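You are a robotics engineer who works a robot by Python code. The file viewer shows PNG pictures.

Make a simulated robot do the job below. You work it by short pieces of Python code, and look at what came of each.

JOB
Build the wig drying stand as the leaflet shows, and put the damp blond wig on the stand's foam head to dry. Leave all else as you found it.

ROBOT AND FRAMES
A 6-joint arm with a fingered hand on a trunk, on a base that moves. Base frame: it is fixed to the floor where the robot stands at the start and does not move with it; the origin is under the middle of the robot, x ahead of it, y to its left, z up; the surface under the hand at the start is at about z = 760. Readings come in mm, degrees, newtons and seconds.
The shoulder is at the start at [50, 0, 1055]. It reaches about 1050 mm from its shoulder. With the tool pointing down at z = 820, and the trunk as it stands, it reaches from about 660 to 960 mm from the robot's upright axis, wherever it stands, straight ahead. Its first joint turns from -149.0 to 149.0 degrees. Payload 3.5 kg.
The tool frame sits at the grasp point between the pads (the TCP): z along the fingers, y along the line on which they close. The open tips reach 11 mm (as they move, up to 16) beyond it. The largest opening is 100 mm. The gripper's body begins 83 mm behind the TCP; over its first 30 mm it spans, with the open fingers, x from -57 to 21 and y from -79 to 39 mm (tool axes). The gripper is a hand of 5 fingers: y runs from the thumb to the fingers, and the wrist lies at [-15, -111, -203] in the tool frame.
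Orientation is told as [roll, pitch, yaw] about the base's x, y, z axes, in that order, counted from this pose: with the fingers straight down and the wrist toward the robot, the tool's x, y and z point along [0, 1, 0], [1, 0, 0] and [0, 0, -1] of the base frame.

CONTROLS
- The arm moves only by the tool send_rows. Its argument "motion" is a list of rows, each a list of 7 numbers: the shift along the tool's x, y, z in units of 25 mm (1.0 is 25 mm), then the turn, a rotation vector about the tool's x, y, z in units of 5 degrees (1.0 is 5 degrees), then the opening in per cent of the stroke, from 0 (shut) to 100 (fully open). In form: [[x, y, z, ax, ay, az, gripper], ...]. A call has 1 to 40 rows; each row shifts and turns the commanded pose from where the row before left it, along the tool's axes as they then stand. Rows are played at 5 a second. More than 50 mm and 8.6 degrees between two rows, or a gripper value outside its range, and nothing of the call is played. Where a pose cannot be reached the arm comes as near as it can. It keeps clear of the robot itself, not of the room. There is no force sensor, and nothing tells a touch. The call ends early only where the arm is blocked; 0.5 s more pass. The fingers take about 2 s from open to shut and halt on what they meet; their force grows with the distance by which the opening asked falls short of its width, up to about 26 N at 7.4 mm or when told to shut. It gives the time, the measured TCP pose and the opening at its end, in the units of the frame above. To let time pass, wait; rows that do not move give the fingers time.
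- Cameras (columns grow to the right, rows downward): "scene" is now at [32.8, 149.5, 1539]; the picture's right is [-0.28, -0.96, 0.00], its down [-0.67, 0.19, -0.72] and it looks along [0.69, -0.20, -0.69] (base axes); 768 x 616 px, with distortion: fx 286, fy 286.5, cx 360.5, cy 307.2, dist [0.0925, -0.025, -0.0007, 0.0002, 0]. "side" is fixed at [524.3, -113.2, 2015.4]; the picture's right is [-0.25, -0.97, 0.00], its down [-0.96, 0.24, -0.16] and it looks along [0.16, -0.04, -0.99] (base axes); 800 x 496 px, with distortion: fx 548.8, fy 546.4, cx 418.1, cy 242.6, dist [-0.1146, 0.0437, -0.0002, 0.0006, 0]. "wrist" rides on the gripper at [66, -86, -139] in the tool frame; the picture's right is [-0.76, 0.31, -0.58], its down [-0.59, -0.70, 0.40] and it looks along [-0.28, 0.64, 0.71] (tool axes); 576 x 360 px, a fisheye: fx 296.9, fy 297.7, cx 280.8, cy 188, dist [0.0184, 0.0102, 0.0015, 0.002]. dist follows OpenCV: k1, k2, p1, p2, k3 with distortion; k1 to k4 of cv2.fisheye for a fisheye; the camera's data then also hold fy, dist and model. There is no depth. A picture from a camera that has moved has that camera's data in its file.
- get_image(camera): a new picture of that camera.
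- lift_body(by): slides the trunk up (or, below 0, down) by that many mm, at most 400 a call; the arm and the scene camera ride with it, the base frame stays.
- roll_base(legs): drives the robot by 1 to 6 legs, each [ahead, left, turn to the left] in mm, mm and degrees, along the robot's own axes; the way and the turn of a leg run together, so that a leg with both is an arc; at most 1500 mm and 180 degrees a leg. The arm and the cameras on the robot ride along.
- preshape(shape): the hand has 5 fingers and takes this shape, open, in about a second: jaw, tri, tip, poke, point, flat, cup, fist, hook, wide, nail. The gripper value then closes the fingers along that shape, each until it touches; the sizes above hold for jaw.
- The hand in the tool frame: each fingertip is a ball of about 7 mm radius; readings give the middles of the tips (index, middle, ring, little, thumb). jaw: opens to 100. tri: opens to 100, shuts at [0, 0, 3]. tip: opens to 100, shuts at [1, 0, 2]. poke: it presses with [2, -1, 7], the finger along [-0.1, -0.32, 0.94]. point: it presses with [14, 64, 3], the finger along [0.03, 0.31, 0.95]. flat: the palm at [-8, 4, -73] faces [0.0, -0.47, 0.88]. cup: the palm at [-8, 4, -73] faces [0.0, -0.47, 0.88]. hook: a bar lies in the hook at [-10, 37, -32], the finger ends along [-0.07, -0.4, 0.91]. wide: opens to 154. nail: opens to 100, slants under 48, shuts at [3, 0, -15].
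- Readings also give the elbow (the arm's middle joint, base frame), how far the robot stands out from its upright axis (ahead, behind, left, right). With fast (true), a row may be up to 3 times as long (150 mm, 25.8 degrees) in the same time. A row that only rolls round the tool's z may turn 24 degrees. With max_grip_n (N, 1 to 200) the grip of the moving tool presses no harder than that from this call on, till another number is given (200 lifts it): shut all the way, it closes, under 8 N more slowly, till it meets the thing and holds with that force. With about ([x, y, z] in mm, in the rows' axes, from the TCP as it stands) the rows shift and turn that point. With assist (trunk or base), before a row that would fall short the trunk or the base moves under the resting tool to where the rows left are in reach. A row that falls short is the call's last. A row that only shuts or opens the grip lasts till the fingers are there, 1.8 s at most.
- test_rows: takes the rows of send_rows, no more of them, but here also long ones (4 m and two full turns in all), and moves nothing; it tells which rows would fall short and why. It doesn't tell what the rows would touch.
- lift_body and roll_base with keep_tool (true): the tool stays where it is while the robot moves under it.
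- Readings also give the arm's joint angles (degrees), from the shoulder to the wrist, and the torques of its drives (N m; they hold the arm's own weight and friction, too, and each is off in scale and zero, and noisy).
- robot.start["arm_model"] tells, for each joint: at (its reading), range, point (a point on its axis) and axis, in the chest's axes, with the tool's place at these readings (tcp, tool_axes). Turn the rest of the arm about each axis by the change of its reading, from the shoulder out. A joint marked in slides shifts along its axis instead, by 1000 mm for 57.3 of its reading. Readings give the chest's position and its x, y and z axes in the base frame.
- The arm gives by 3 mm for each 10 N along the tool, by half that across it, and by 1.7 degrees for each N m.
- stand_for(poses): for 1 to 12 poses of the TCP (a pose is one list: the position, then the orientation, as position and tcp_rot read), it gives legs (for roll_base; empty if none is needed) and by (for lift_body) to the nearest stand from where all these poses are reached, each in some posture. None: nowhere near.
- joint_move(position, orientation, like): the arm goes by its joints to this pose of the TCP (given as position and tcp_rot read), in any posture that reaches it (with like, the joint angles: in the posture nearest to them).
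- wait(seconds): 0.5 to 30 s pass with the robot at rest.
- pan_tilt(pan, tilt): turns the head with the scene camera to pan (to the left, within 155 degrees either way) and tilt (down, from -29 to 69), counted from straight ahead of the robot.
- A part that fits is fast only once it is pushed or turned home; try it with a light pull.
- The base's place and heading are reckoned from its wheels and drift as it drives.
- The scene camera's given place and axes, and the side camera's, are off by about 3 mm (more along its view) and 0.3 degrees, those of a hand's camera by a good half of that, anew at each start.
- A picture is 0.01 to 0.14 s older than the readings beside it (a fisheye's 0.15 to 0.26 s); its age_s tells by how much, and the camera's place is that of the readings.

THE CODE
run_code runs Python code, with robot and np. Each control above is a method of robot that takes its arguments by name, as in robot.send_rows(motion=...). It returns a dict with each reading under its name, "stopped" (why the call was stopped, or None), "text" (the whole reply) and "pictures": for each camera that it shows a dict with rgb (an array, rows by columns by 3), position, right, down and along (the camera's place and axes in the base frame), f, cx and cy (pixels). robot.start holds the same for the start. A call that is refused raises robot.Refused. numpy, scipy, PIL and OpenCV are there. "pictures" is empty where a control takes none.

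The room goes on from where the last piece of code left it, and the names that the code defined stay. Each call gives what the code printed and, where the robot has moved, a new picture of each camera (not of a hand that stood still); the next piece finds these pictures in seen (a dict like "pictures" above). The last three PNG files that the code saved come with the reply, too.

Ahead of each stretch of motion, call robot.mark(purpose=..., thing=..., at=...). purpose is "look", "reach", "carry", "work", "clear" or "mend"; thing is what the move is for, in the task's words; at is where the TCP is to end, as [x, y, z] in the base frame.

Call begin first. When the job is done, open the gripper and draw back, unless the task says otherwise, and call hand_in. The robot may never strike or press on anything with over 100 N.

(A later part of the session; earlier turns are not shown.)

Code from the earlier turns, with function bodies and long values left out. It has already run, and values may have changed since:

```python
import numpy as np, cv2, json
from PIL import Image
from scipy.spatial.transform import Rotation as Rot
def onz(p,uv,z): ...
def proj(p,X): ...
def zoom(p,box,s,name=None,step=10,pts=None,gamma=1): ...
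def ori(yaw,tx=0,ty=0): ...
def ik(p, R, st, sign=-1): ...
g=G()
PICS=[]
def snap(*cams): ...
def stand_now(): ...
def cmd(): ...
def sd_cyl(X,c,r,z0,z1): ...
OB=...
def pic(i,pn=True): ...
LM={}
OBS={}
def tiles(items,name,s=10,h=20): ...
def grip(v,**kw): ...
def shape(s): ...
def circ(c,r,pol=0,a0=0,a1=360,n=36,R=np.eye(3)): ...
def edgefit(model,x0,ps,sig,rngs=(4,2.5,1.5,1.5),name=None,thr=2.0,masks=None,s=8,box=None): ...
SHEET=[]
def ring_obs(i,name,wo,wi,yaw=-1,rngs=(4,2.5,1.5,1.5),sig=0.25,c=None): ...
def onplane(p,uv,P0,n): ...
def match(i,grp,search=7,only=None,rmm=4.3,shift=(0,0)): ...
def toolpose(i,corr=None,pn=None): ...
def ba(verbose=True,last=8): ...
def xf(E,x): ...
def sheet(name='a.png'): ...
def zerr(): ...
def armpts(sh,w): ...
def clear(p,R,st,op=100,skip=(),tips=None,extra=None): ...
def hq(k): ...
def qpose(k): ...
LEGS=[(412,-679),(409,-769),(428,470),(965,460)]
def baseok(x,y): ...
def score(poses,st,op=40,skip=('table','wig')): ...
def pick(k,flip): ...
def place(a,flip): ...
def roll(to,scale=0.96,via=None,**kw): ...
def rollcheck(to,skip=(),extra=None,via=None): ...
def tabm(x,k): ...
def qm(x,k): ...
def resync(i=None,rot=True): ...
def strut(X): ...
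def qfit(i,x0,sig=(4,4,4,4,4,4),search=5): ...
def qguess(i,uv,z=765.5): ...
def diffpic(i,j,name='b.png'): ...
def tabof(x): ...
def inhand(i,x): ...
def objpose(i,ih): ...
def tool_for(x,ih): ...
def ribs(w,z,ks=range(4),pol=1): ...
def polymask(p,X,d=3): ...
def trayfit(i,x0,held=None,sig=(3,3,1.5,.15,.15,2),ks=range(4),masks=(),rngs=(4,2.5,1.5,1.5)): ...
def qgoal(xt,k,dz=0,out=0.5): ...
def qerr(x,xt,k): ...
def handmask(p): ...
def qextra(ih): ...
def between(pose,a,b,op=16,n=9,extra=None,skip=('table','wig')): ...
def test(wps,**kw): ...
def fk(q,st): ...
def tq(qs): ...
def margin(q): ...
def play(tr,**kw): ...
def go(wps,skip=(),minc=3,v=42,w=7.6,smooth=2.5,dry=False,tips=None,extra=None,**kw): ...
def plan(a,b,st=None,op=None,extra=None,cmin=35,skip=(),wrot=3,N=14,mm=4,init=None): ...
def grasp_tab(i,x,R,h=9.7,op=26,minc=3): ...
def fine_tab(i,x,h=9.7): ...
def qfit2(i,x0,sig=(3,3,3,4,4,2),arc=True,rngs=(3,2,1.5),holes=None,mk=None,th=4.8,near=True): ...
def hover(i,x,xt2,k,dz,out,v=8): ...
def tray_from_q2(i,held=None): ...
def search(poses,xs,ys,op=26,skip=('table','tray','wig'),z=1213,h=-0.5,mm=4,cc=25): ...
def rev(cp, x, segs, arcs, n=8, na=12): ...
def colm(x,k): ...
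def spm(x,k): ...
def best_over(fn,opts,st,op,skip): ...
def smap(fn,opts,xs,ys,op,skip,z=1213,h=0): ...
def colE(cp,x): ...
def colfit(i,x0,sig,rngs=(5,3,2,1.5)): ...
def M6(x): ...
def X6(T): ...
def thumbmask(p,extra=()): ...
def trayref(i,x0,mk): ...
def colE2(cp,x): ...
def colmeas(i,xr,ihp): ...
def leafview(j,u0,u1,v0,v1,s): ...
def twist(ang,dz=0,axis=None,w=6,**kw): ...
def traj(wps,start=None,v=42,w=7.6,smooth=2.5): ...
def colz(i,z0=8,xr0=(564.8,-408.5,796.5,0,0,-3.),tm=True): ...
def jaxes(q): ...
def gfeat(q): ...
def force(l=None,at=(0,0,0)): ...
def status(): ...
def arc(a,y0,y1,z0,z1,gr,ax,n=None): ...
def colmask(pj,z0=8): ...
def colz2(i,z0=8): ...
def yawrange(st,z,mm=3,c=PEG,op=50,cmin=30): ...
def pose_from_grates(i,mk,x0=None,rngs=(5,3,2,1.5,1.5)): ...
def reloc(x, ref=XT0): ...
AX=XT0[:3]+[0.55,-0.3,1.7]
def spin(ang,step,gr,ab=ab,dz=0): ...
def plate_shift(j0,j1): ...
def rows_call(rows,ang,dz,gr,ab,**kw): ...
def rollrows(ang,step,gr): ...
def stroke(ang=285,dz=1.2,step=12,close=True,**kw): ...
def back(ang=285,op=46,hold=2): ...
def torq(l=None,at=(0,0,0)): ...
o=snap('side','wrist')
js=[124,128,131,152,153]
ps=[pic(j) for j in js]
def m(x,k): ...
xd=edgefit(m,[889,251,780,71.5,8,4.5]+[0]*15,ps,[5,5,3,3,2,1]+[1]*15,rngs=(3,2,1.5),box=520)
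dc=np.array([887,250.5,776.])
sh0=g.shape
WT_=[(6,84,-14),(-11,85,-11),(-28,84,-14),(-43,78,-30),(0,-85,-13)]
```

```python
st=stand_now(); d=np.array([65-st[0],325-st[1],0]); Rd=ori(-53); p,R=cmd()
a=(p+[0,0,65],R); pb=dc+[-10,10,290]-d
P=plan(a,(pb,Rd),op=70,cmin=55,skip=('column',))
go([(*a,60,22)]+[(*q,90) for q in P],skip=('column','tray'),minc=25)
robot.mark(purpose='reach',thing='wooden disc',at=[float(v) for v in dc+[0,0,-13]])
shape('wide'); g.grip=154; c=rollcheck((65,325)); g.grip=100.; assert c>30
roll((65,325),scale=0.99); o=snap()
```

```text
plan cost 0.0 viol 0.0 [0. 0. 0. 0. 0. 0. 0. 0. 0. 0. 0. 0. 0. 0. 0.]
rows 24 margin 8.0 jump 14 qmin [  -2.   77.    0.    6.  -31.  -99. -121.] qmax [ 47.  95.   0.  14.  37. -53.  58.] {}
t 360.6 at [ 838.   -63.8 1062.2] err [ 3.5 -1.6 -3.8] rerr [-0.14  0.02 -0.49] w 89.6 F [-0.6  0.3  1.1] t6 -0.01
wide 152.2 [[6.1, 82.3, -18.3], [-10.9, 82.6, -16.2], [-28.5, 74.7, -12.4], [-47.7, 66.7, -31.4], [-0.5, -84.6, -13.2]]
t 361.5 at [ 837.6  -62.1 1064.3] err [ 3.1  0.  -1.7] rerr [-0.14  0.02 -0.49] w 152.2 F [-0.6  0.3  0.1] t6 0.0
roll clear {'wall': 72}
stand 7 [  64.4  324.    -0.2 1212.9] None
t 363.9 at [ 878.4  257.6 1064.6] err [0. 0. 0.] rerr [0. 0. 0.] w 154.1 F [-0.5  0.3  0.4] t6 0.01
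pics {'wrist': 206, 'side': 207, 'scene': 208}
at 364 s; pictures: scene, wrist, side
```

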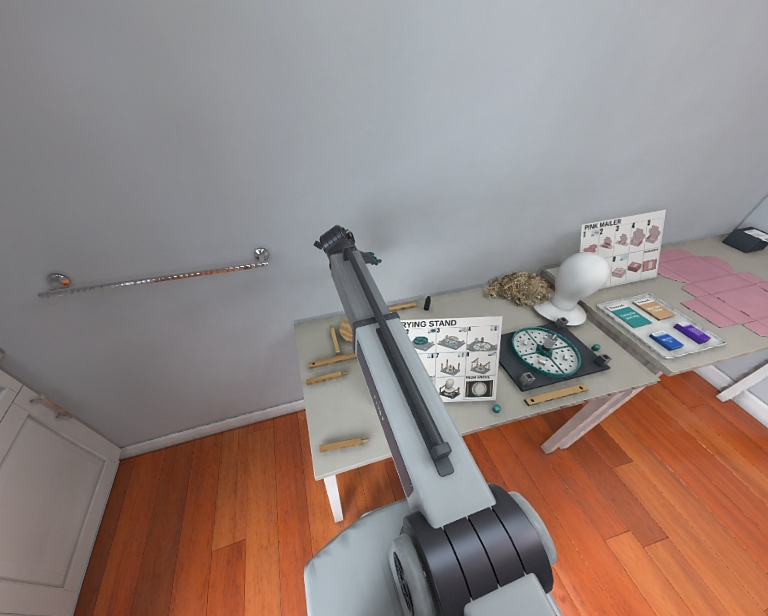

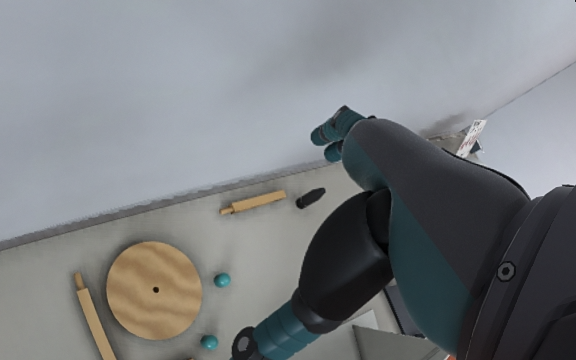

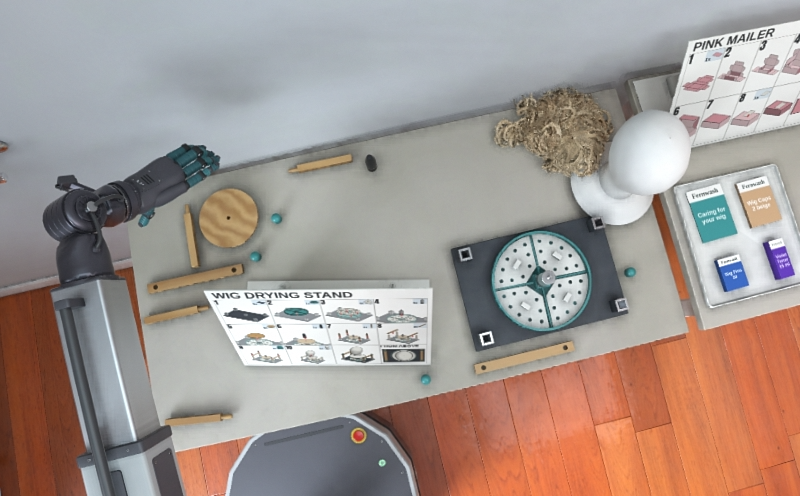

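```python
match(206,'dh',search=8,rmm=3.6); match(208,'r1',search=4)
for n in ('FL','FR'): ring_obs(208,n,26.5,17,rngs=(3,2,1.5))
SHEET.clear(); ba(last=2); print(LM['dh_0'])
def discE(cp,x,hole=True): return rev(cp,x,[],[(0,70,'far',0,85),(0,70,'near',1,70),(-6,70,'near',0,60)]+([(0,3.6,'all',-1)] if hole else []),na=30)
def discfit(i,x0,sig,rngs=(6,4,2,1.5),mk=None):
    p=pic(i); x=edgefit(lambda x,k:discE(p['position'],x),x0,[p],sig,rngs=rngs,box=800,masks=None if mk is None else [mk]); print('disc',x,'n',g.fit['n'],'rms %.2f'%g.fit['rms'],'sd',g.fit['sd']); return x
xd=discfit(206,[887,250.5,779.2],[4,4,1.5]); SHEET.clear()
resync(206); od=np.array([-2,-3,-12.5]); pt=np.r_[xd[:2],776.2]-Rd@od
WT_=[(6,83,-18),(-11,83,-16),(-28.5,75,-12),(-47,67,-31),(0,-85,-13)]
go([(pt+[0,0,45],Rd,100)],tips=WT_,minc=20)
i=snap('wrist')['wrist']; xd=discfit(i,xd,[4,4,1.5]); sheet()
```

```text
match 206 dh 1 of 1 [ 0.9 -6.   3.5]
match 208 r1 2 of 2 [ 1.6 -2.   0.5]
FL 208 [ 473.88 -244.04   -0.86   28.59   15.12] n 72 rms 0.16
FR 208 [ 469.88 -557.7    -2.14   -6.38   17.09] n 49 rms 0.47
wrist cal [-0.02 -0.19  0.22  1.18  1.63 -2.45] stand 7 [ 4.85 -5.64 -0.86]
 sd wrist [0.07 0.07 0.07 0.69 0.63 0.94] side [-0.04  0.02  0.08 -0.96  2.15  3.01]
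 pic 206 wrist 1 rms 0.02 pn [ 0.01 -0.01  0.    0.05  0.04 -0.01] []
 pic 208 scene 4 rms 0.29 pn [ 0.05  0.04 -0.01 -0.05 -0.04 -0.11] []
 touch HB [0.68 0.53 0.74]
[886.16 251.48 779.88]
disc [886.14 251.48 780.51] n 150 rms 0.19 sd [0.08 0.1  0.44]
rows 10 margin 29.4 jump 3 qmin [ -2.  74.   0.  12. -36. -73.  58.] qmax [ -1.  94.   0.  14. -31. -56.  70.] {'table': 53, 'wall': 60, 'leaflet': 36}
t 366.1 at [887.4 250.9 809.3] err [-2.1  0.7  0.6] rerr [-0.4   0.2  -0.26] w 154.1 F [-0.3  0.  -0. ] t6 -0.02
pics {'wrist': 209}
disc [886.52 250.86 777.79] n 117 rms 0.69 sd [0.08 0.08 0.23]
at 366 s; pictures: scene, wrist, side, a.png
```

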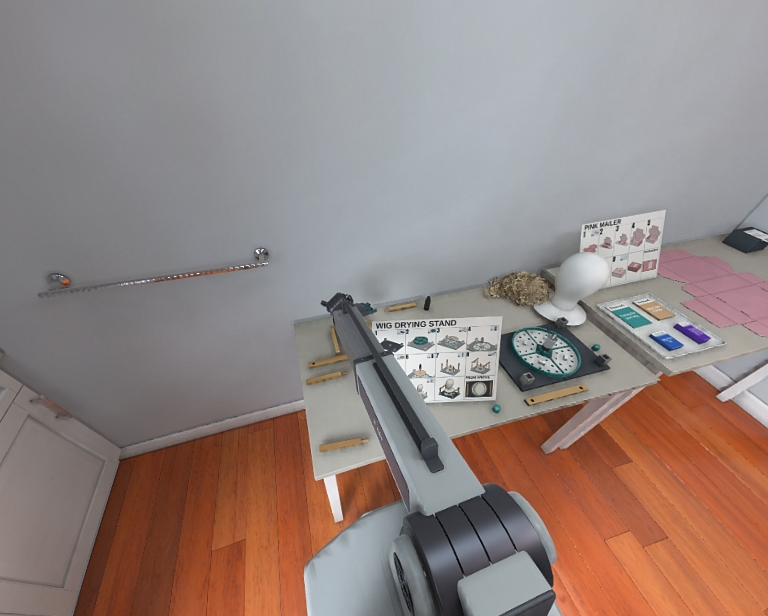

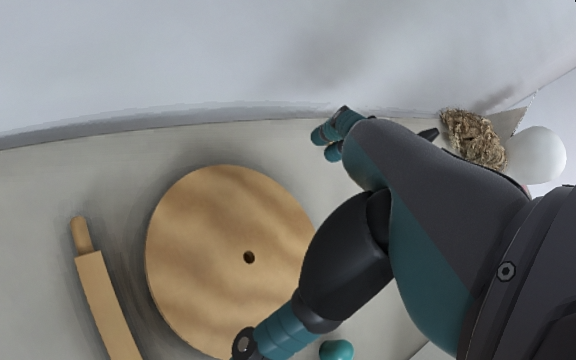

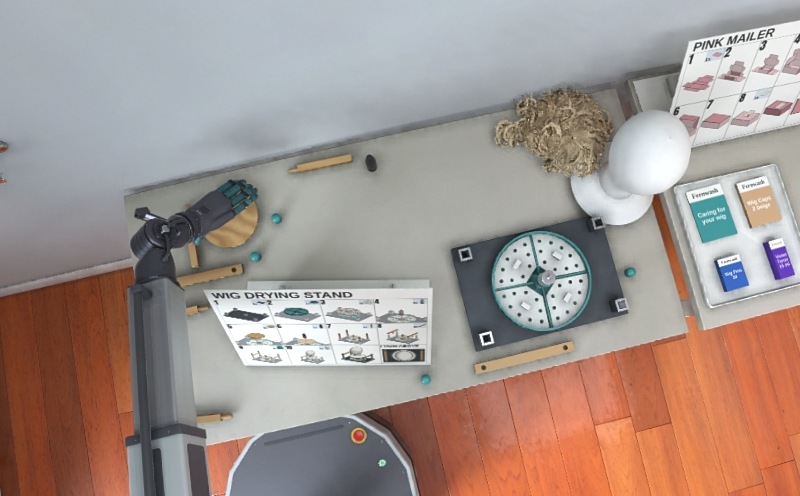

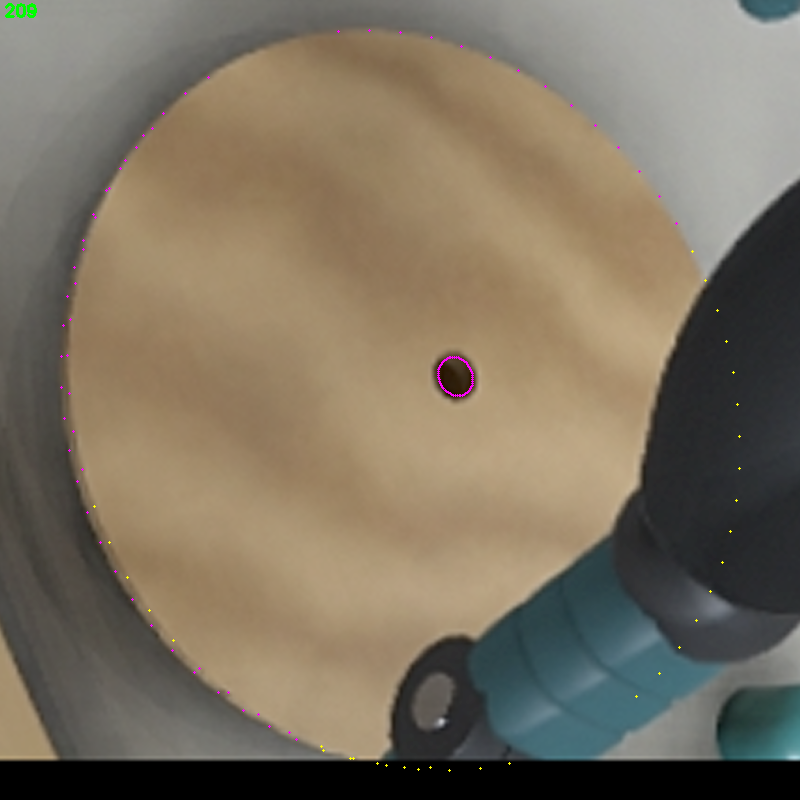

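```python
OBS.pop((208,'FR'))
def widemask(p):
    m=np.zeros(p['rgb'].shape[:2],np.uint8); cv2.fillPoly(m,[np.array([(340,150),(352,115),(400,112),(576,160),(576,360),(226,360),(228,335),(245,320),(288,292),(298,250),(318,212),(345,188)],np.int32)],1); return m
def discE(cp,x,rh=4.0):
    x=np.r_[x,0,0,0][:6]; E=circ((0,0,0),70,0,n=100); W=xf(E,x); n=W[:,:3]-x[:3]; v=np.array(cp)-W[:,:3]; c=(n*v).sum(1)/70/np.linalg.norm(v,axis=1)
    return np.vstack([W,xf(circ((0,0,0),rh,-1,n=24),x)])
p=pic(209); xx=edgefit(lambda x,k:discE(p['position'],x[:3],x[3]),[*xd,4],[p],[4,4,3,1],rngs=(3,2,1.5),box=800,masks=[widemask(p)]); print(xx,g.fit)
xx=edgefit(lambda x,k:discE(p['position'],x[:5],x[5]),[*xd,0,0,4],[p],[4,4,3,1,1,1],rngs=(3,2,1.5),box=800,masks=[widemask(p)]); print(xx,g.fit); sheet()
```

```text
[886.41 251.28 778.11   4.15] {'sd': array([0.07, 0.11, 0.19, 0.07]), 'n': 84, 'rms': 0.5817897865050343}
[886.41 251.26 778.03  -0.04  -0.09   4.14] {'sd': array([0.08, 0.12, 0.25, 0.22, 0.25, 0.07]), 'n': 84, 'rms': 0.5807031086769311}
at 366 s; pictures: a.png
```

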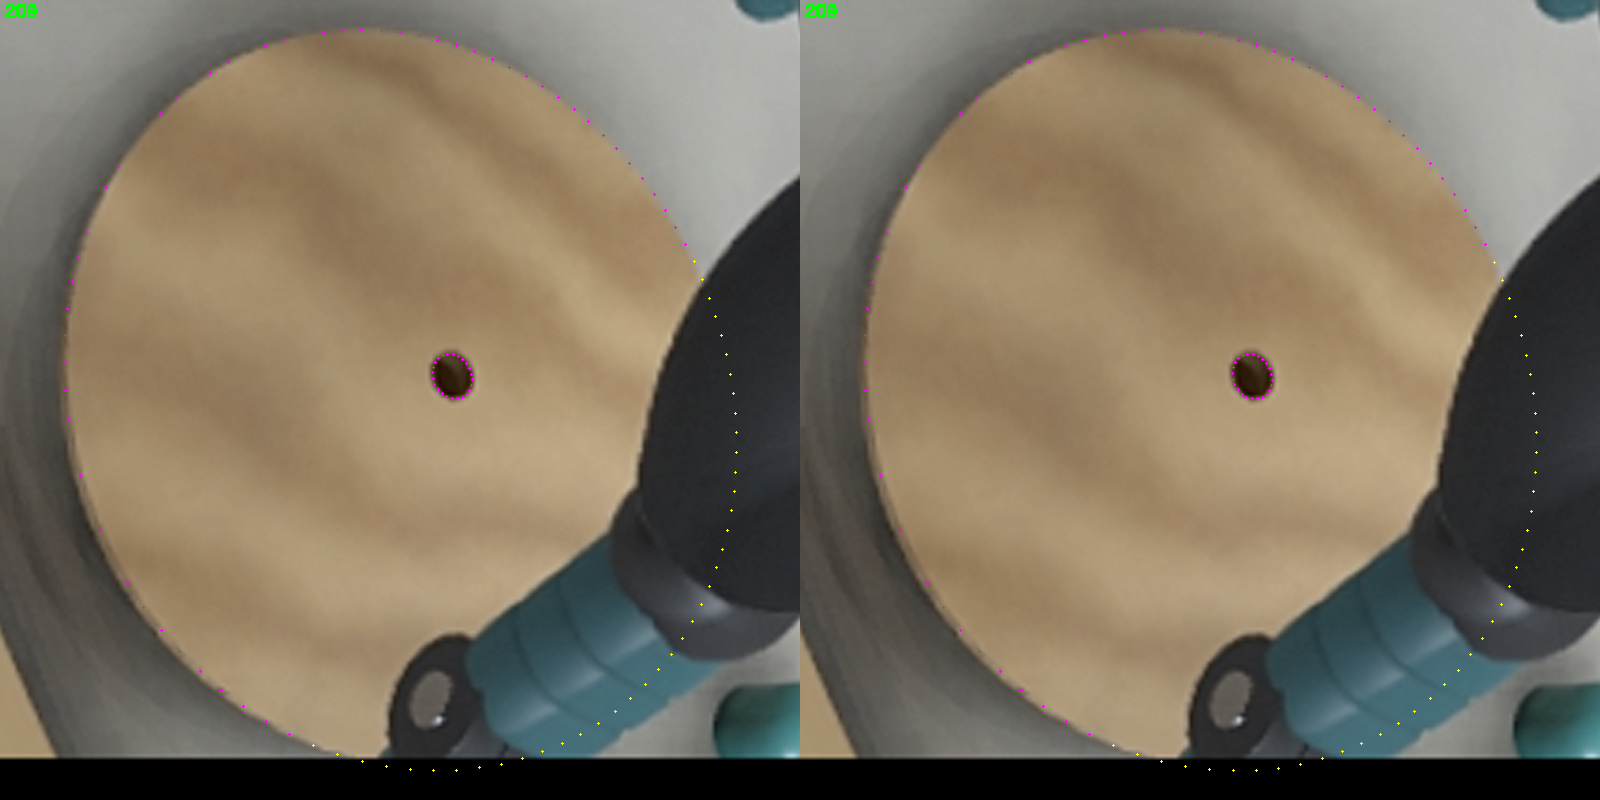

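```python
def discfit(i,x0,sig,rngs=(5,3,2,1.5),mk=None):
    p=pic(i); x=edgefit(lambda x,k:discE(p['position'],x,4.15),x0,[p],sig,rngs=rngs,box=800,masks=[widemask(p) if mk is None else mk]); print('disc',x,'n',g.fit['n'],'rms %.2f'%g.fit['rms'],'sd',g.fit['sd']); return x
xd=np.array([886.4,251.3,778.3]); resync(209); pt=xd-[0,0,3]-Rd@od
go([(pt+[0,0,22],Rd,100,14),(pt,Rd,100,7)],tips=WT_,skip=('table',))
i=snap('wrist')['wrist']; xd=discfit(i,xd,[4,4,3]); p,R=toolpose(i); print(R.T@(xd-[0,0,3]-p)-od, g.last['fingertips']); sheet()
```

```text
rows 9 margin 24.8 jump 1 qmin [ -2.  70.   0.  14. -38. -56.  71.] qmax [ -1.  74.   0.  15. -37. -53.  73.] {'wall': 60, 'leaflet': 32}
t 368.0 at [891.2 249.5 764.2] err [ 1.4 -0.6  1.4] rerr [0.24 0.18 0.24] w 154.1 F [-1.1  1.3  1.9] t6 -0.05
pics {'wrist': 210}
disc [883.96 252.41 782.94] n 48 rms 0.87 sd [0.13 0.12 0.29]
[-1.97 -3.78 -3.2 ] [[5.8, 82.4, -20.2], [-10.6, 84.7, -15.5], [-26.7, 84.6, -19.5], [-47.0, 76.3, -42.7], [-0.2, -84.8, -14.0]]
at 368 s; pictures: scene, wrist, side, a.png
```

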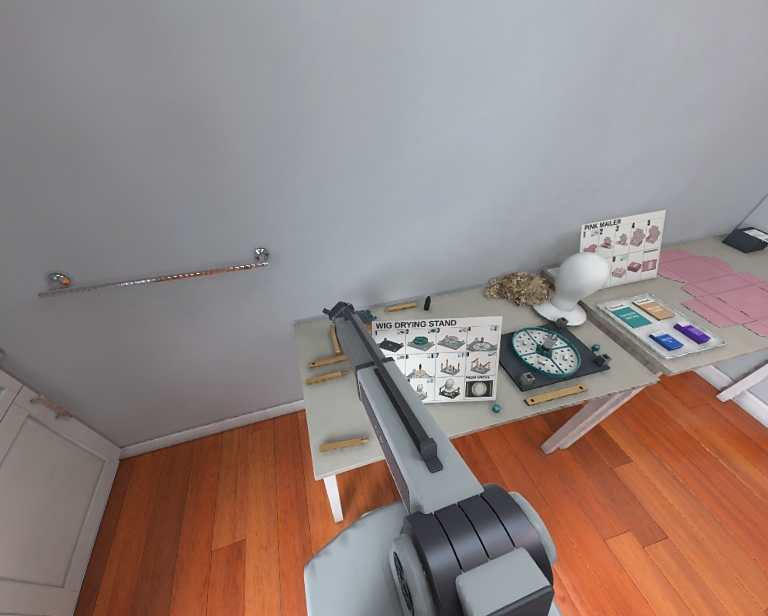

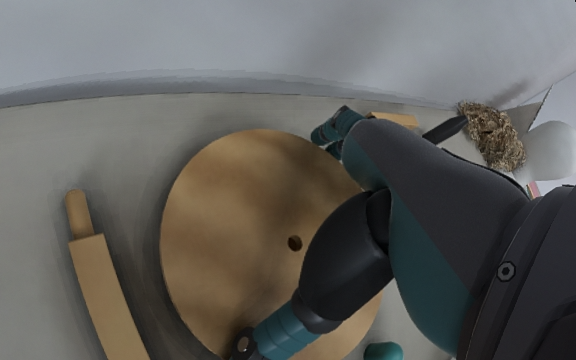

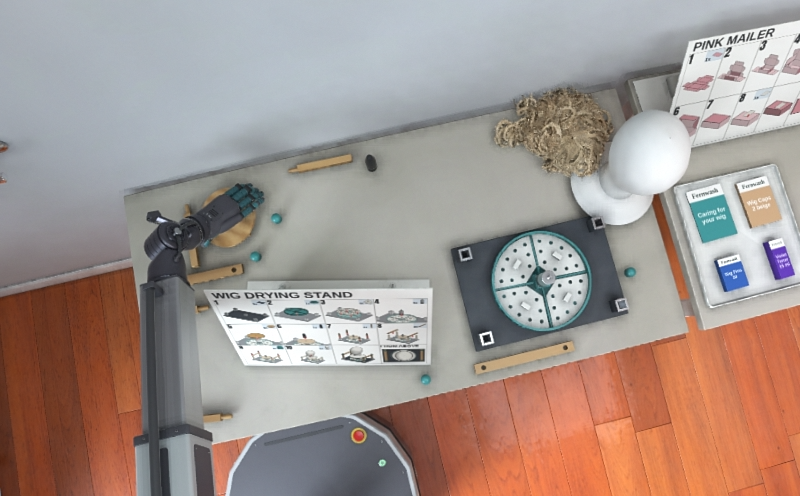

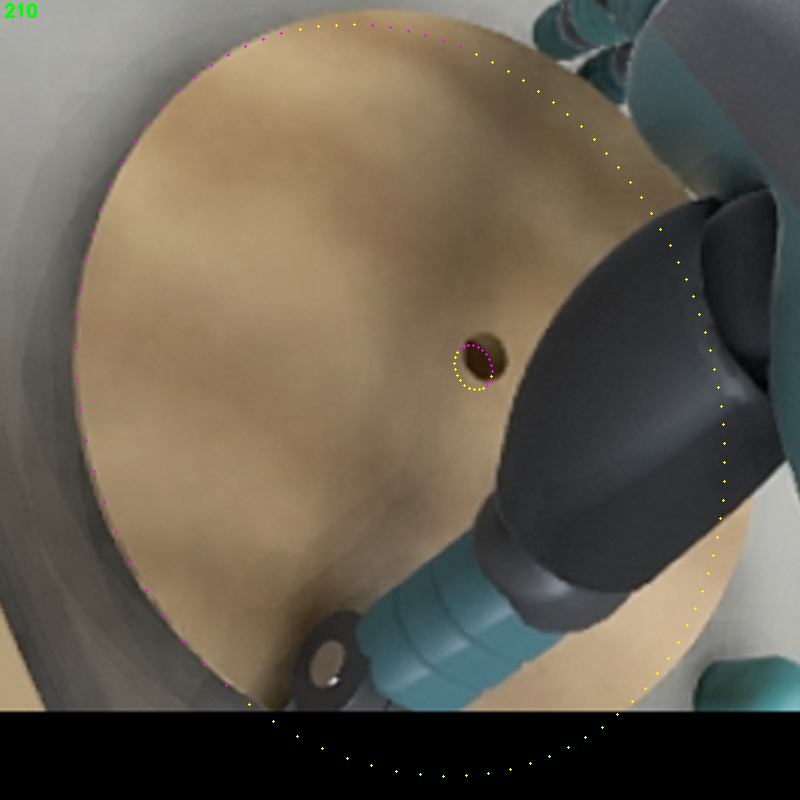

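```python
p=pic(210); best=None
for ax_ in (4,8,12):
    v=Rot.from_rotvec(np.radians(ax_)*Rd[:,0]).as_euler('xyz',degrees=True); v=v if (Rot.from_euler('xyz',v,degrees=True).apply(Rd[:,1])[2]>0) else -v
    for dz in (0,4,8):
        xx=discfit(210,np.r_[886.4,251.3,778.3+dz,v[:2]],[5,5,5,5,5],rngs=(10,6,3,1.5))
        if best is None or g.fit['rms']/g.fit['n']<best[0]: best=(g.fit['rms']/g.fit['n'],xx,SHEET[-1])
SHEET[:]=[best[2]]; sheet(); xx=best[1]; p,R=toolpose(210); print(xx,R.T@(xx[:3]-p),R.T@Rot.from_euler('xyz',[*xx[3:],0],degrees=True).apply([0,0,1]))
```

```text
disc [884.66 251.64 786.2   -8.     0.55] n 69 rms 0.46 sd [0.07 0.09 0.17 0.22 0.23]
disc [884.66 251.64 786.2   -8.     0.55] n 69 rms 0.46 sd [0.07 0.09 0.17 0.22 0.23]
disc [884.65 251.65 786.19  -7.89   0.52] n 68 rms 0.44 sd [0.07 0.09 0.17 0.21 0.23]
disc [884.66 251.64 786.19  -8.     0.55] n 69 rms 0.46 sd [0.07 0.09 0.17 0.22 0.23]
disc [884.66 251.64 786.19  -7.89   0.51] n 68 rms 0.44 sd [0.07 0.09 0.17 0.21 0.23]
disc [884.65 251.65 786.19  -7.89   0.52] n 68 rms 0.44 sd [0.07 0.09 0.17 0.21 0.23]
disc [884.66 251.64 786.19  -7.89   0.52] n 68 rms 0.44 sd [0.07 0.09 0.17 0.22 0.23]
disc [884.66 251.64 786.19  -7.89   0.52] n 68 rms 0.44 sd [0.07 0.09 0.17 0.22 0.23]
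disc [884.66 251.65 786.19  -7.89   0.52] n 68 rms 0.44 sd [0.07 0.09 0.17 0.22 0.23]
[884.66 251.65 786.19  -7.89   0.52] [ -3.89  -5.79 -21.96] [ 0.09 -0.11 -0.99]
at 368 s; pictures: a.png
```

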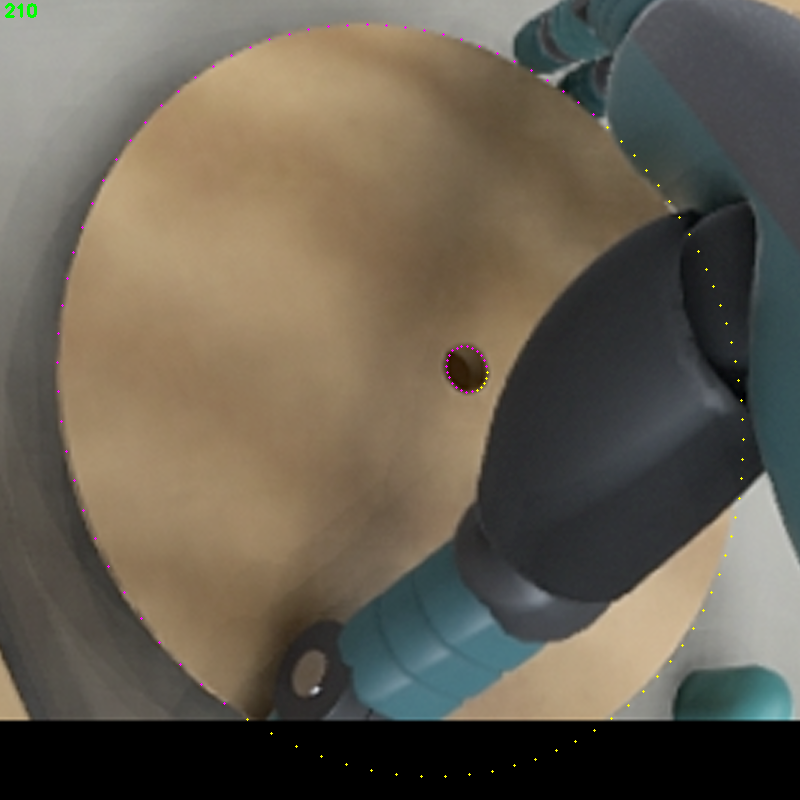

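```python
p,R=cmd(); robot.mark(purpose='mend',thing='wooden disc',at=[float(v) for v in p-R[:,1]*7])
go([(p+[0,0,8],R,100,3),(p+[0,0,8]-R[:,1]*6.5,R,100,4)],tips=WT_,skip=('table',),smooth=1)
i=snap('wrist')['wrist']; xd=discfit(i,[885.5,251.3,778.5,0,0],[4,4,3,2,2],rngs=(9,5,3,1.5)); p,R=toolpose(i); print(R.T@(xd[:3]-[0,0,3]-p), g.last['fingertips']); sheet()
```

```text
rows 7 margin 24.9 jump 0 qmin [ -2.  70.   0.  14. -38. -54.  72.] qmax [ -1.  71.   0.  15. -37. -53.  73.] {'wall': 60, 'leaflet': 32}
t 369.6 at [886.3 254.4 770.4] err [ 0.4 -0.9 -0.4] rerr [0.08 0.06 0.24] w 154.1 F [ 0.3 -0.3 -0.4] t6 0.02
pics {'wrist': 211}
disc [883.78 253.9  781.56  -0.81   1.38] n 76 rms 0.67 sd [0.09 0.15 0.25 0.21 0.25]
[-2.25 -1.16 -8.16] [[5.8, 82.4, -20.2], [-10.6, 84.7, -15.5], [-26.7, 84.6, -19.5], [-47.0, 76.3, -42.7], [-0.2, -84.8, -14.0]]
at 370 s; pictures: scene, wrist, side, a.png
```

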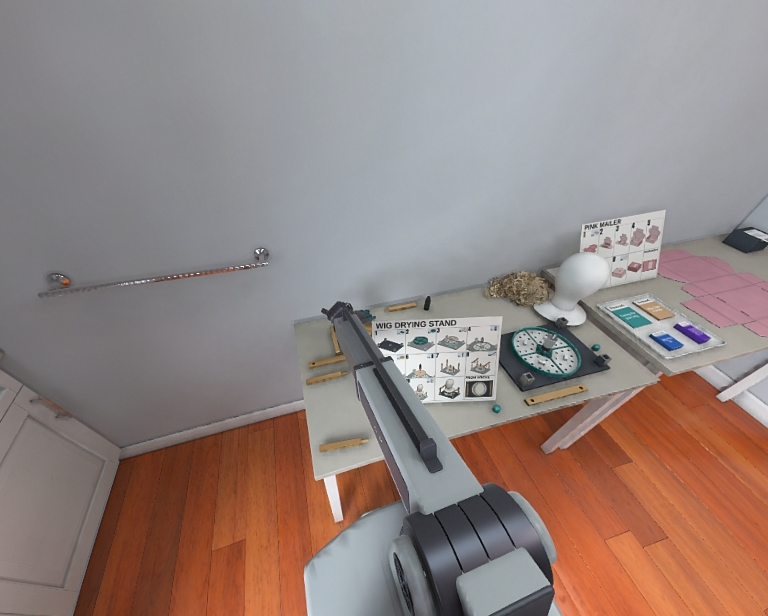

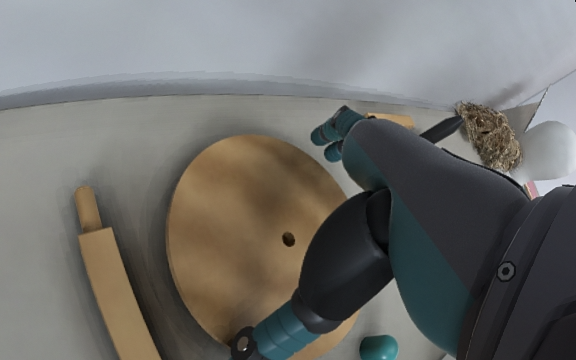

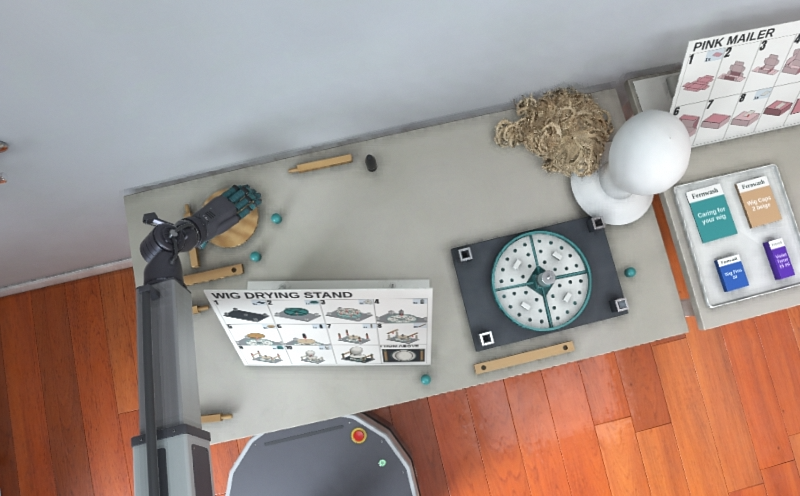

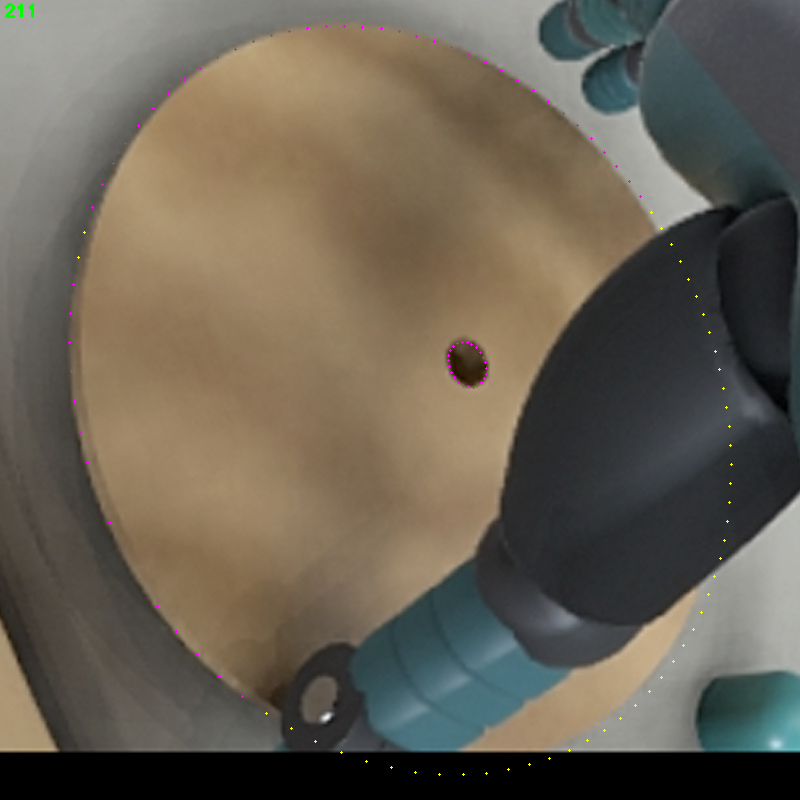

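```python
def discE(cp,x,rh=4.15):
    x=np.r_[x,0,0,0][:6]; E=circ((0,0,0),70,0,n=120); W=xf(E,x); n=(W[:,:3]-x[:3])/70; v=np.array(cp)-W[:,:3]; c=(n*v).sum(1)
    E[:,2]=-6*np.clip(c/2+.5,0,1)
    return np.vstack([xf(E,x),xf(circ((0,0,0),rh,-1,n=24),x)])
x209=discfit(209,[886,251.3,778.5],[4,4,3]); SHEET.clear()
xd=discfit(211,[885,252.5,779.5,0,0],[4,4,3,1,1],rngs=(6,4,2,1.5)); p,R=toolpose(211); rel=R.T@(xd[:3]-[0,0,3]-p); print(rel); sheet()
```

```text
disc [886.61 250.71 777.49] n 96 rms 0.38 sd [0.06 0.07 0.15]
disc [884.01 252.15 779.84   0.16  -0.14] n 87 rms 0.30 sd [0.07 0.09 0.2  0.14 0.19]
[-3.12  0.39 -6.44]
at 370 s; pictures: a.png
```

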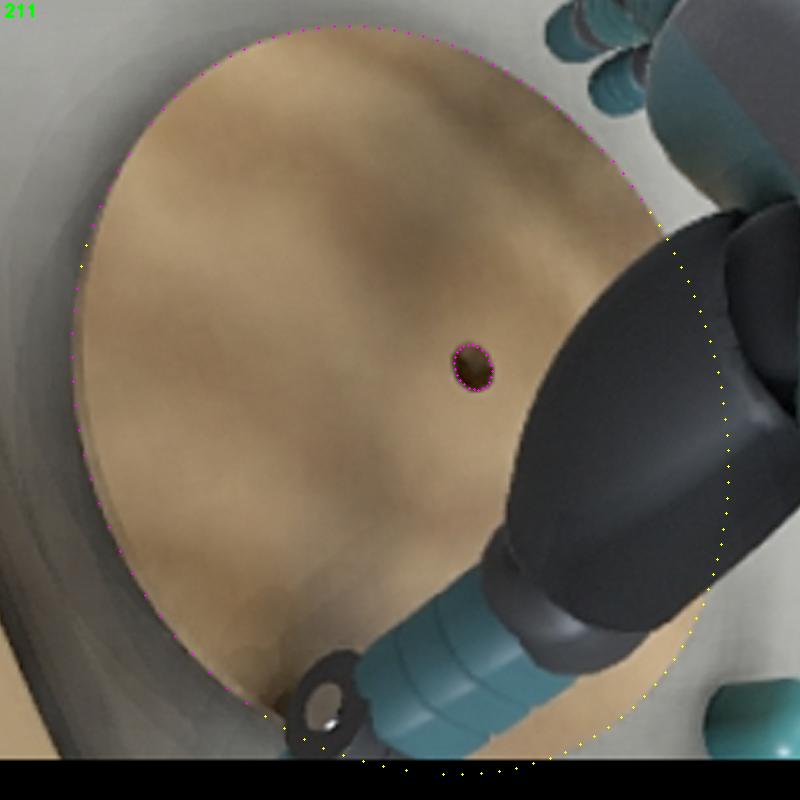

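```python
p,R=cmd(); pt=p+R@(rel-[-3,2,-11.3]); robot.mark(purpose='reach',thing='wooden disc',at=[float(v) for v in pt])
go([(pt+[0,0,4],R,100,3),(pt,R,100,3)],tips=WT_,skip=('table',),smooth=1)
i=snap('wrist')['wrist']; xd=discfit(i,xd,[4,4,3,2,2],rngs=(6,4,2,1.5)); p,R=toolpose(i); rel=R.T@(xd[:3]-[0,0,3]-p); print(rel)
if np.abs(xd[3:]).max()<1.5 and g.fit['rms']<.5:
    grip(0,max_grip_n=15); r=robot.wait(seconds=0.5); g.last=r; status(); print(r['fingertips'])
    i=snap('wrist')['wrist']; xd=discfit(i,xd,[4,4,3,3,3],rngs=(9,5,3,1.5)); p,R=toolpose(i); rel=R.T@(xd[:3]-[0,0,3]-p); print(rel)
sheet()
```

```text
rows 4 margin 26.6 jump 0 qmin [ -2.  71.   0.  14. -38. -54.  73.] qmax [ -2.  71.   0.  14. -38. -54.  73.] {'wall': 64, 'leaflet': 37}
t 370.5 at [886.1 256.1 764.6] err [ 1.3 -0.5 -1.3] rerr [-0.06  0.08  0.44] w 154.1 F [-0.1  0.1 -0.1] t6 0.0
pics {'wrist': 212}
disc [885.94 249.32 779.47   0.27  -0.27] n 87 rms 0.25 sd [0.06 0.09 0.16 0.13 0.17]
[ -4.23   5.26 -11.86]
t 371.7 at [885.4 254.7 767. ] err [ 0.5 -1.8  1.1] rerr [0.08 0.06 0.44] w 142.4 F [ 0.7 -0.2  2.4] t6 -0.05
  tips [[6.7, 75.5, -13.7], [-10.5, 79.2, -11.5], [-28.7, 74.7, -10.6], [-43.7, 67.2, -32.3], [-0.4, -79.4, -9.8]]
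t 372.2 at [885.3 254.6 767. ] err [ 0.4 -1.9  1.1] rerr [0.22 0.04 0.34] w 142.4 F [ 0.2 -0.3  2.6] t6 -0.01
[[6.7, 75.5, -13.7], [-11.5, 77.8, -11.5], [-26.9, 74.8, -12.1], [-44.5, 66.7, -31.1], [-0.4, -79.4, -9.8]]
pics {'wrist': 213}
disc [884.86 251.15 779.16   0.36  -0.32] n 85 rms 0.44 sd [0.07 0.09 0.17 0.18 0.19]
[-2.37  2.44 -9.17]
at 372 s; pictures: scene, wrist, side, a.png
```

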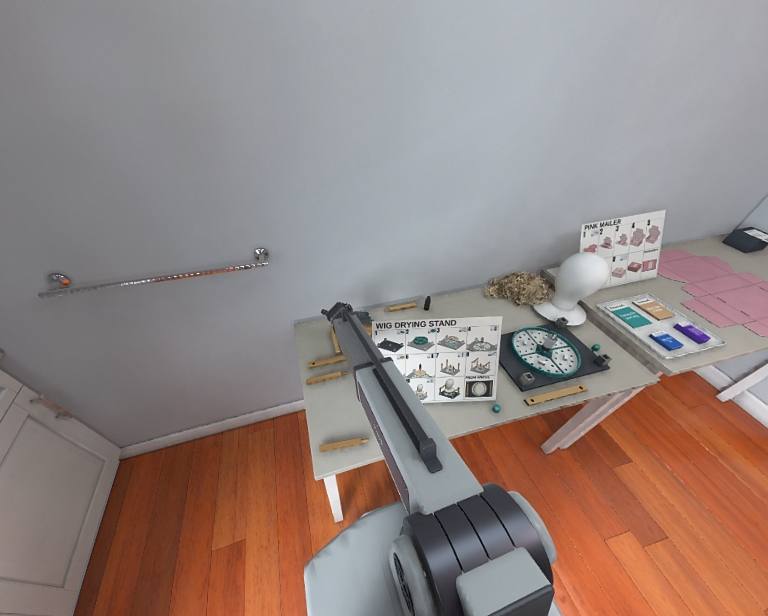

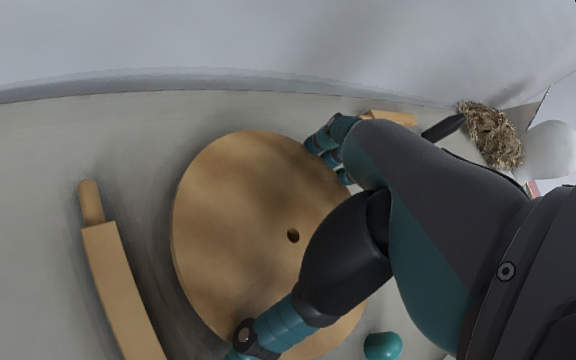

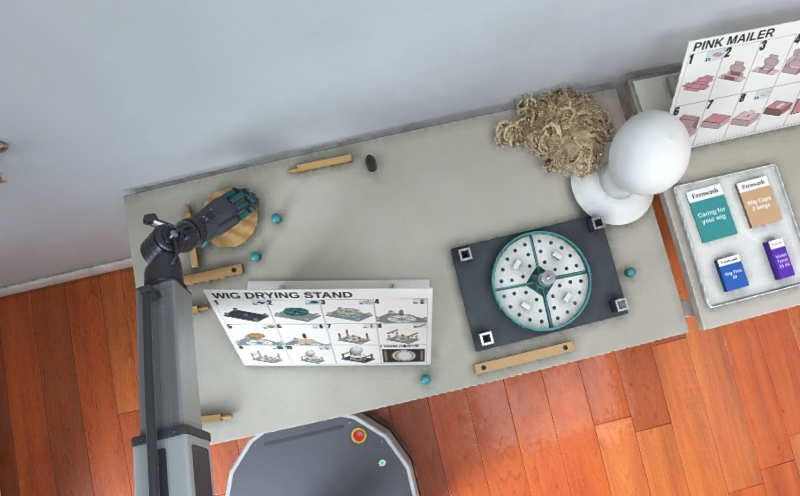

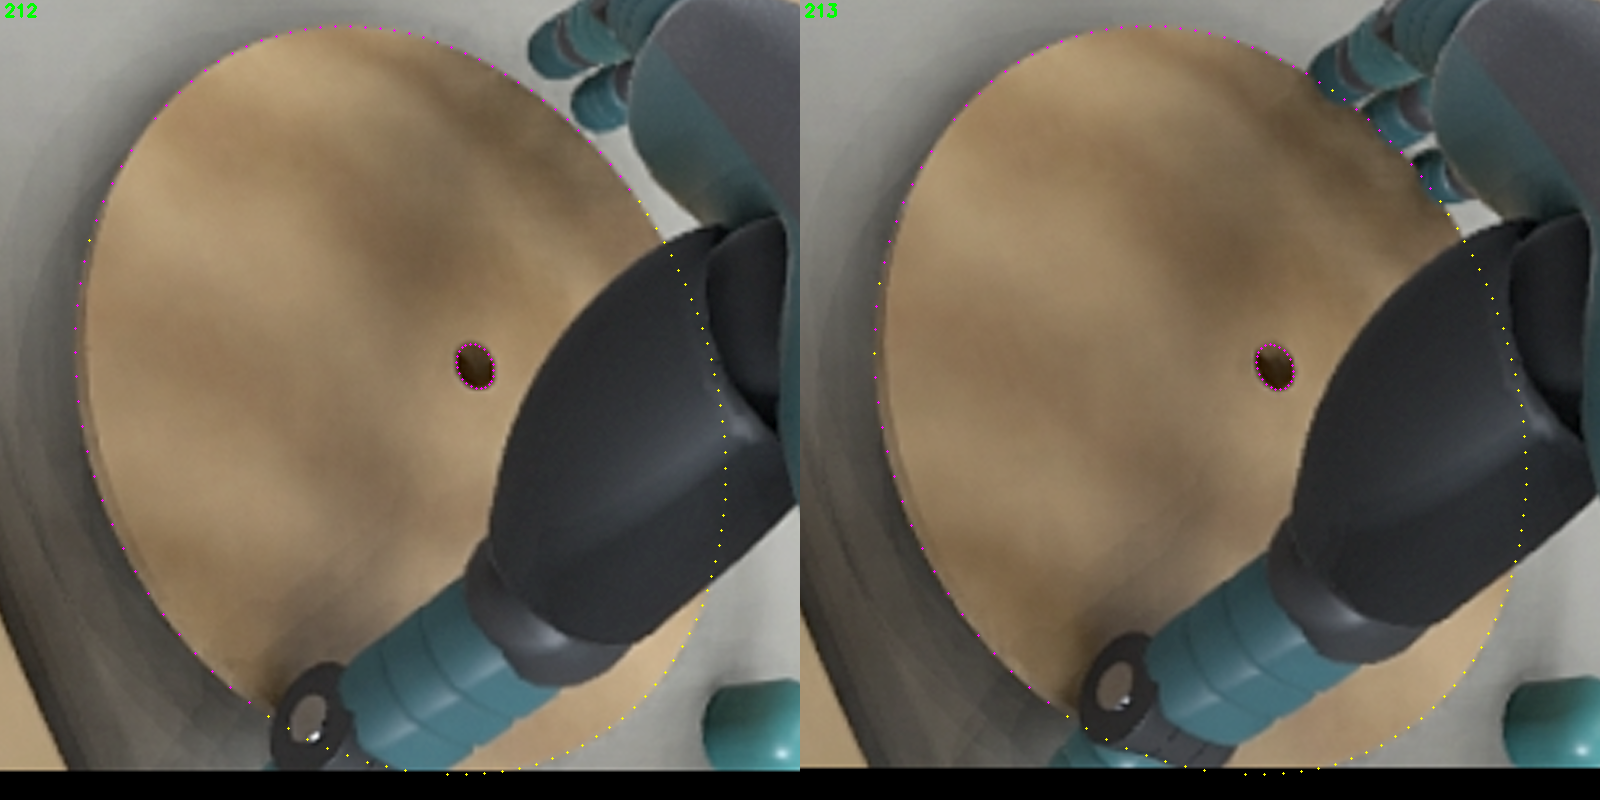

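```python
p,R=cmd(); robot.mark(purpose='carry',thing='wooden disc',at=[float(v) for v in AX+[0,0,90]])
go([(p+[0,0,14],R,0,4)],tips=WT_,skip=('table',),smooth=1.5)
i=snap('wrist')['wrist']; p,R=toolpose(i); xd=discfit(i,np.r_[p+R@rel+[0,0,3],0,0],[4,4,4,4,4],rngs=(12,7,3,1.5)); rel2=R.T@(xd[:3]-[0,0,3]-p); print(rel2,g.last['fingertips']); sheet()
```

```text
rows 6 margin 26.7 jump 0 qmin [ -2.  71.   0.  14. -38. -54.  72.] qmax [ -2.  72.   0.  14. -37. -54.  73.] {'wall': 65, 'leaflet': 37}
t 373.9 at [885.7 255.4 781. ] err [ 0.8 -1.2  1.1] rerr [0.08 0.06 0.34] w 130.1 F [ 0.1 -0.7  0.8] t6 0.04
pics {'wrist': 214}
disc [883.67 256.74 794.95  -7.48   8.13] n 55 rms 0.50 sd [0.19 0.31 1.11 0.45 0.73]
[ -0.76  -2.33 -10.95] [[6.5, 67.7, -7.9], [-11.0, 70.7, -4.9], [-27.7, 68.5, -5.8], [-44.4, 61.4, -27.0], [0.2, -76.0, -7.8]]
at 374 s; pictures: scene, wrist, side, a.png
```

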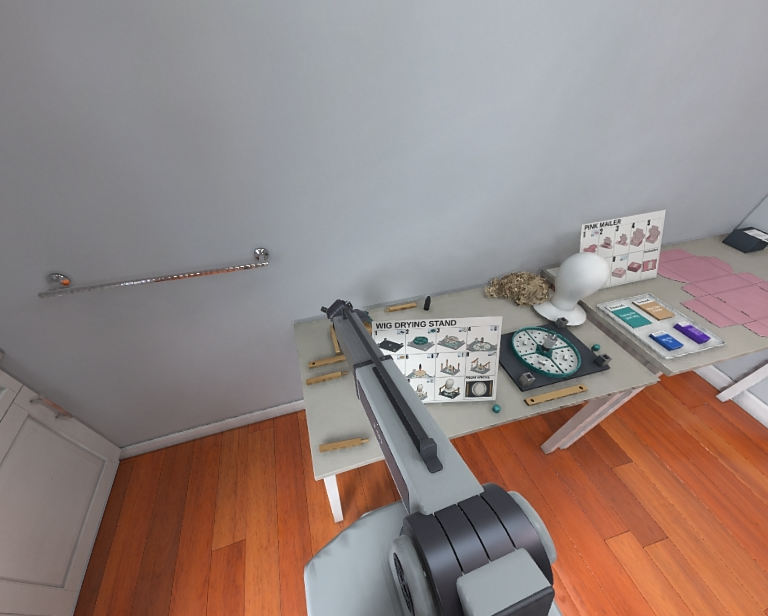

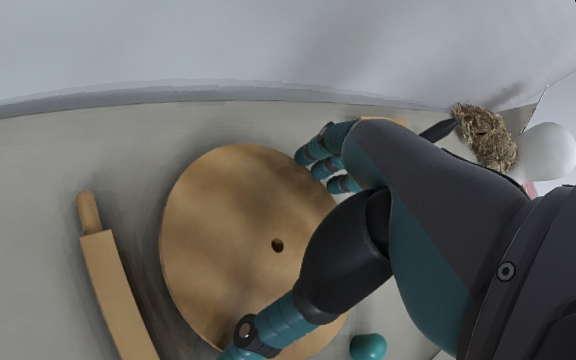

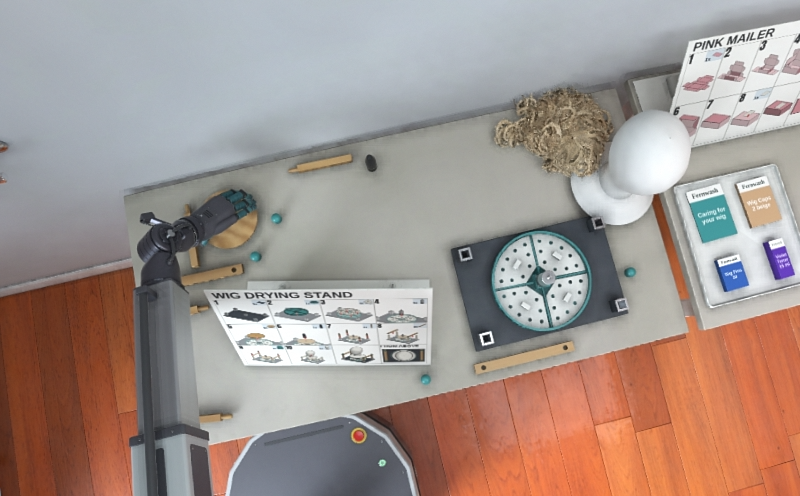

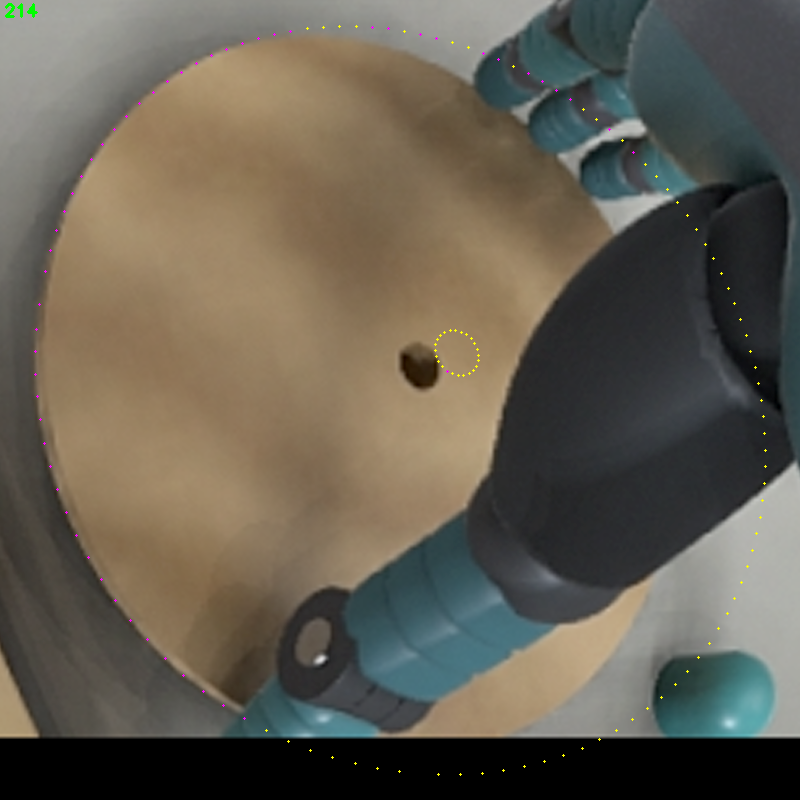

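```python
def toolplane(i,x0,ys,zs,s=5,gam=.7):
    p=pic(i); tp,tR=toolpose(i,pn=g.pn.get(i)); Y,Z=np.meshgrid(np.arange(*ys,1/s),np.arange(*zs,1/s)); X=tp+np.c_[np.full(Y.size,x0),Y.ravel(),Z.ravel()]@tR.T
    uv=proj(p,X).reshape(Y.shape+(2,)).astype(np.float32); im=cv2.remap(p['rgb'],uv[...,0],uv[...,1],cv2.INTER_CUBIC); im=(255*(im/255.)**gam).astype(np.uint8).copy()
    for y in range(int(np.ceil(ys[0]/20)*20),int(ys[1]),20):
        for z in range(int(np.ceil(zs[0]/20)*20),int(zs[1]),20):
            cv2.drawMarker(im,(int((y-ys[0])*s),int((z-zs[0])*s)),(255,0,0),0,7,1)
        cv2.putText(im,str(y),(int((y-ys[0])*s)-10,12),0,.4,(255,255,0),1)
    for z in range(int(np.ceil(zs[0]/20)*20),int(zs[1]),20): cv2.putText(im,str(z),(2,int((z-zs[0])*s)+4),0,.4,(255,255,0),1)
    for t in PICS[i]['tips'][[0,4]]: cv2.circle(im,(int((t[1]-ys[0])*s),int((t[2]-zs[0])*s)),int(7*s),(0,255,0),1)
    return im
o=snap(); print(g.last['fingertips'])
ims=[zoom(pic(213),(200,90,400,360),3,None,20,gamma=.7),zoom(pic(o['wrist']),(200,90,400,360),3,None,20,gamma=.7)]
Image.fromarray(np.hstack(ims)).save('a.png')
a=zoom(pic(207),(110,130,240,240),6,None,20,gamma=.7); b=zoom(pic(208),(300,215,400,300),7.8,None,20,gamma=.7)
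Image.fromarray(np.hstack([a[:660],b[:660]])).save('b.png')
```

```text
pics {'wrist': 215, 'side': 216, 'scene': 217}
[[6.5, 67.7, -7.9], [-11.0, 70.7, -4.9], [-27.7, 68.5, -5.8], [-44.4, 61.4, -27.0], [0.2, -76.0, -7.8]]
at 374 s; pictures: a.png, b.png
```

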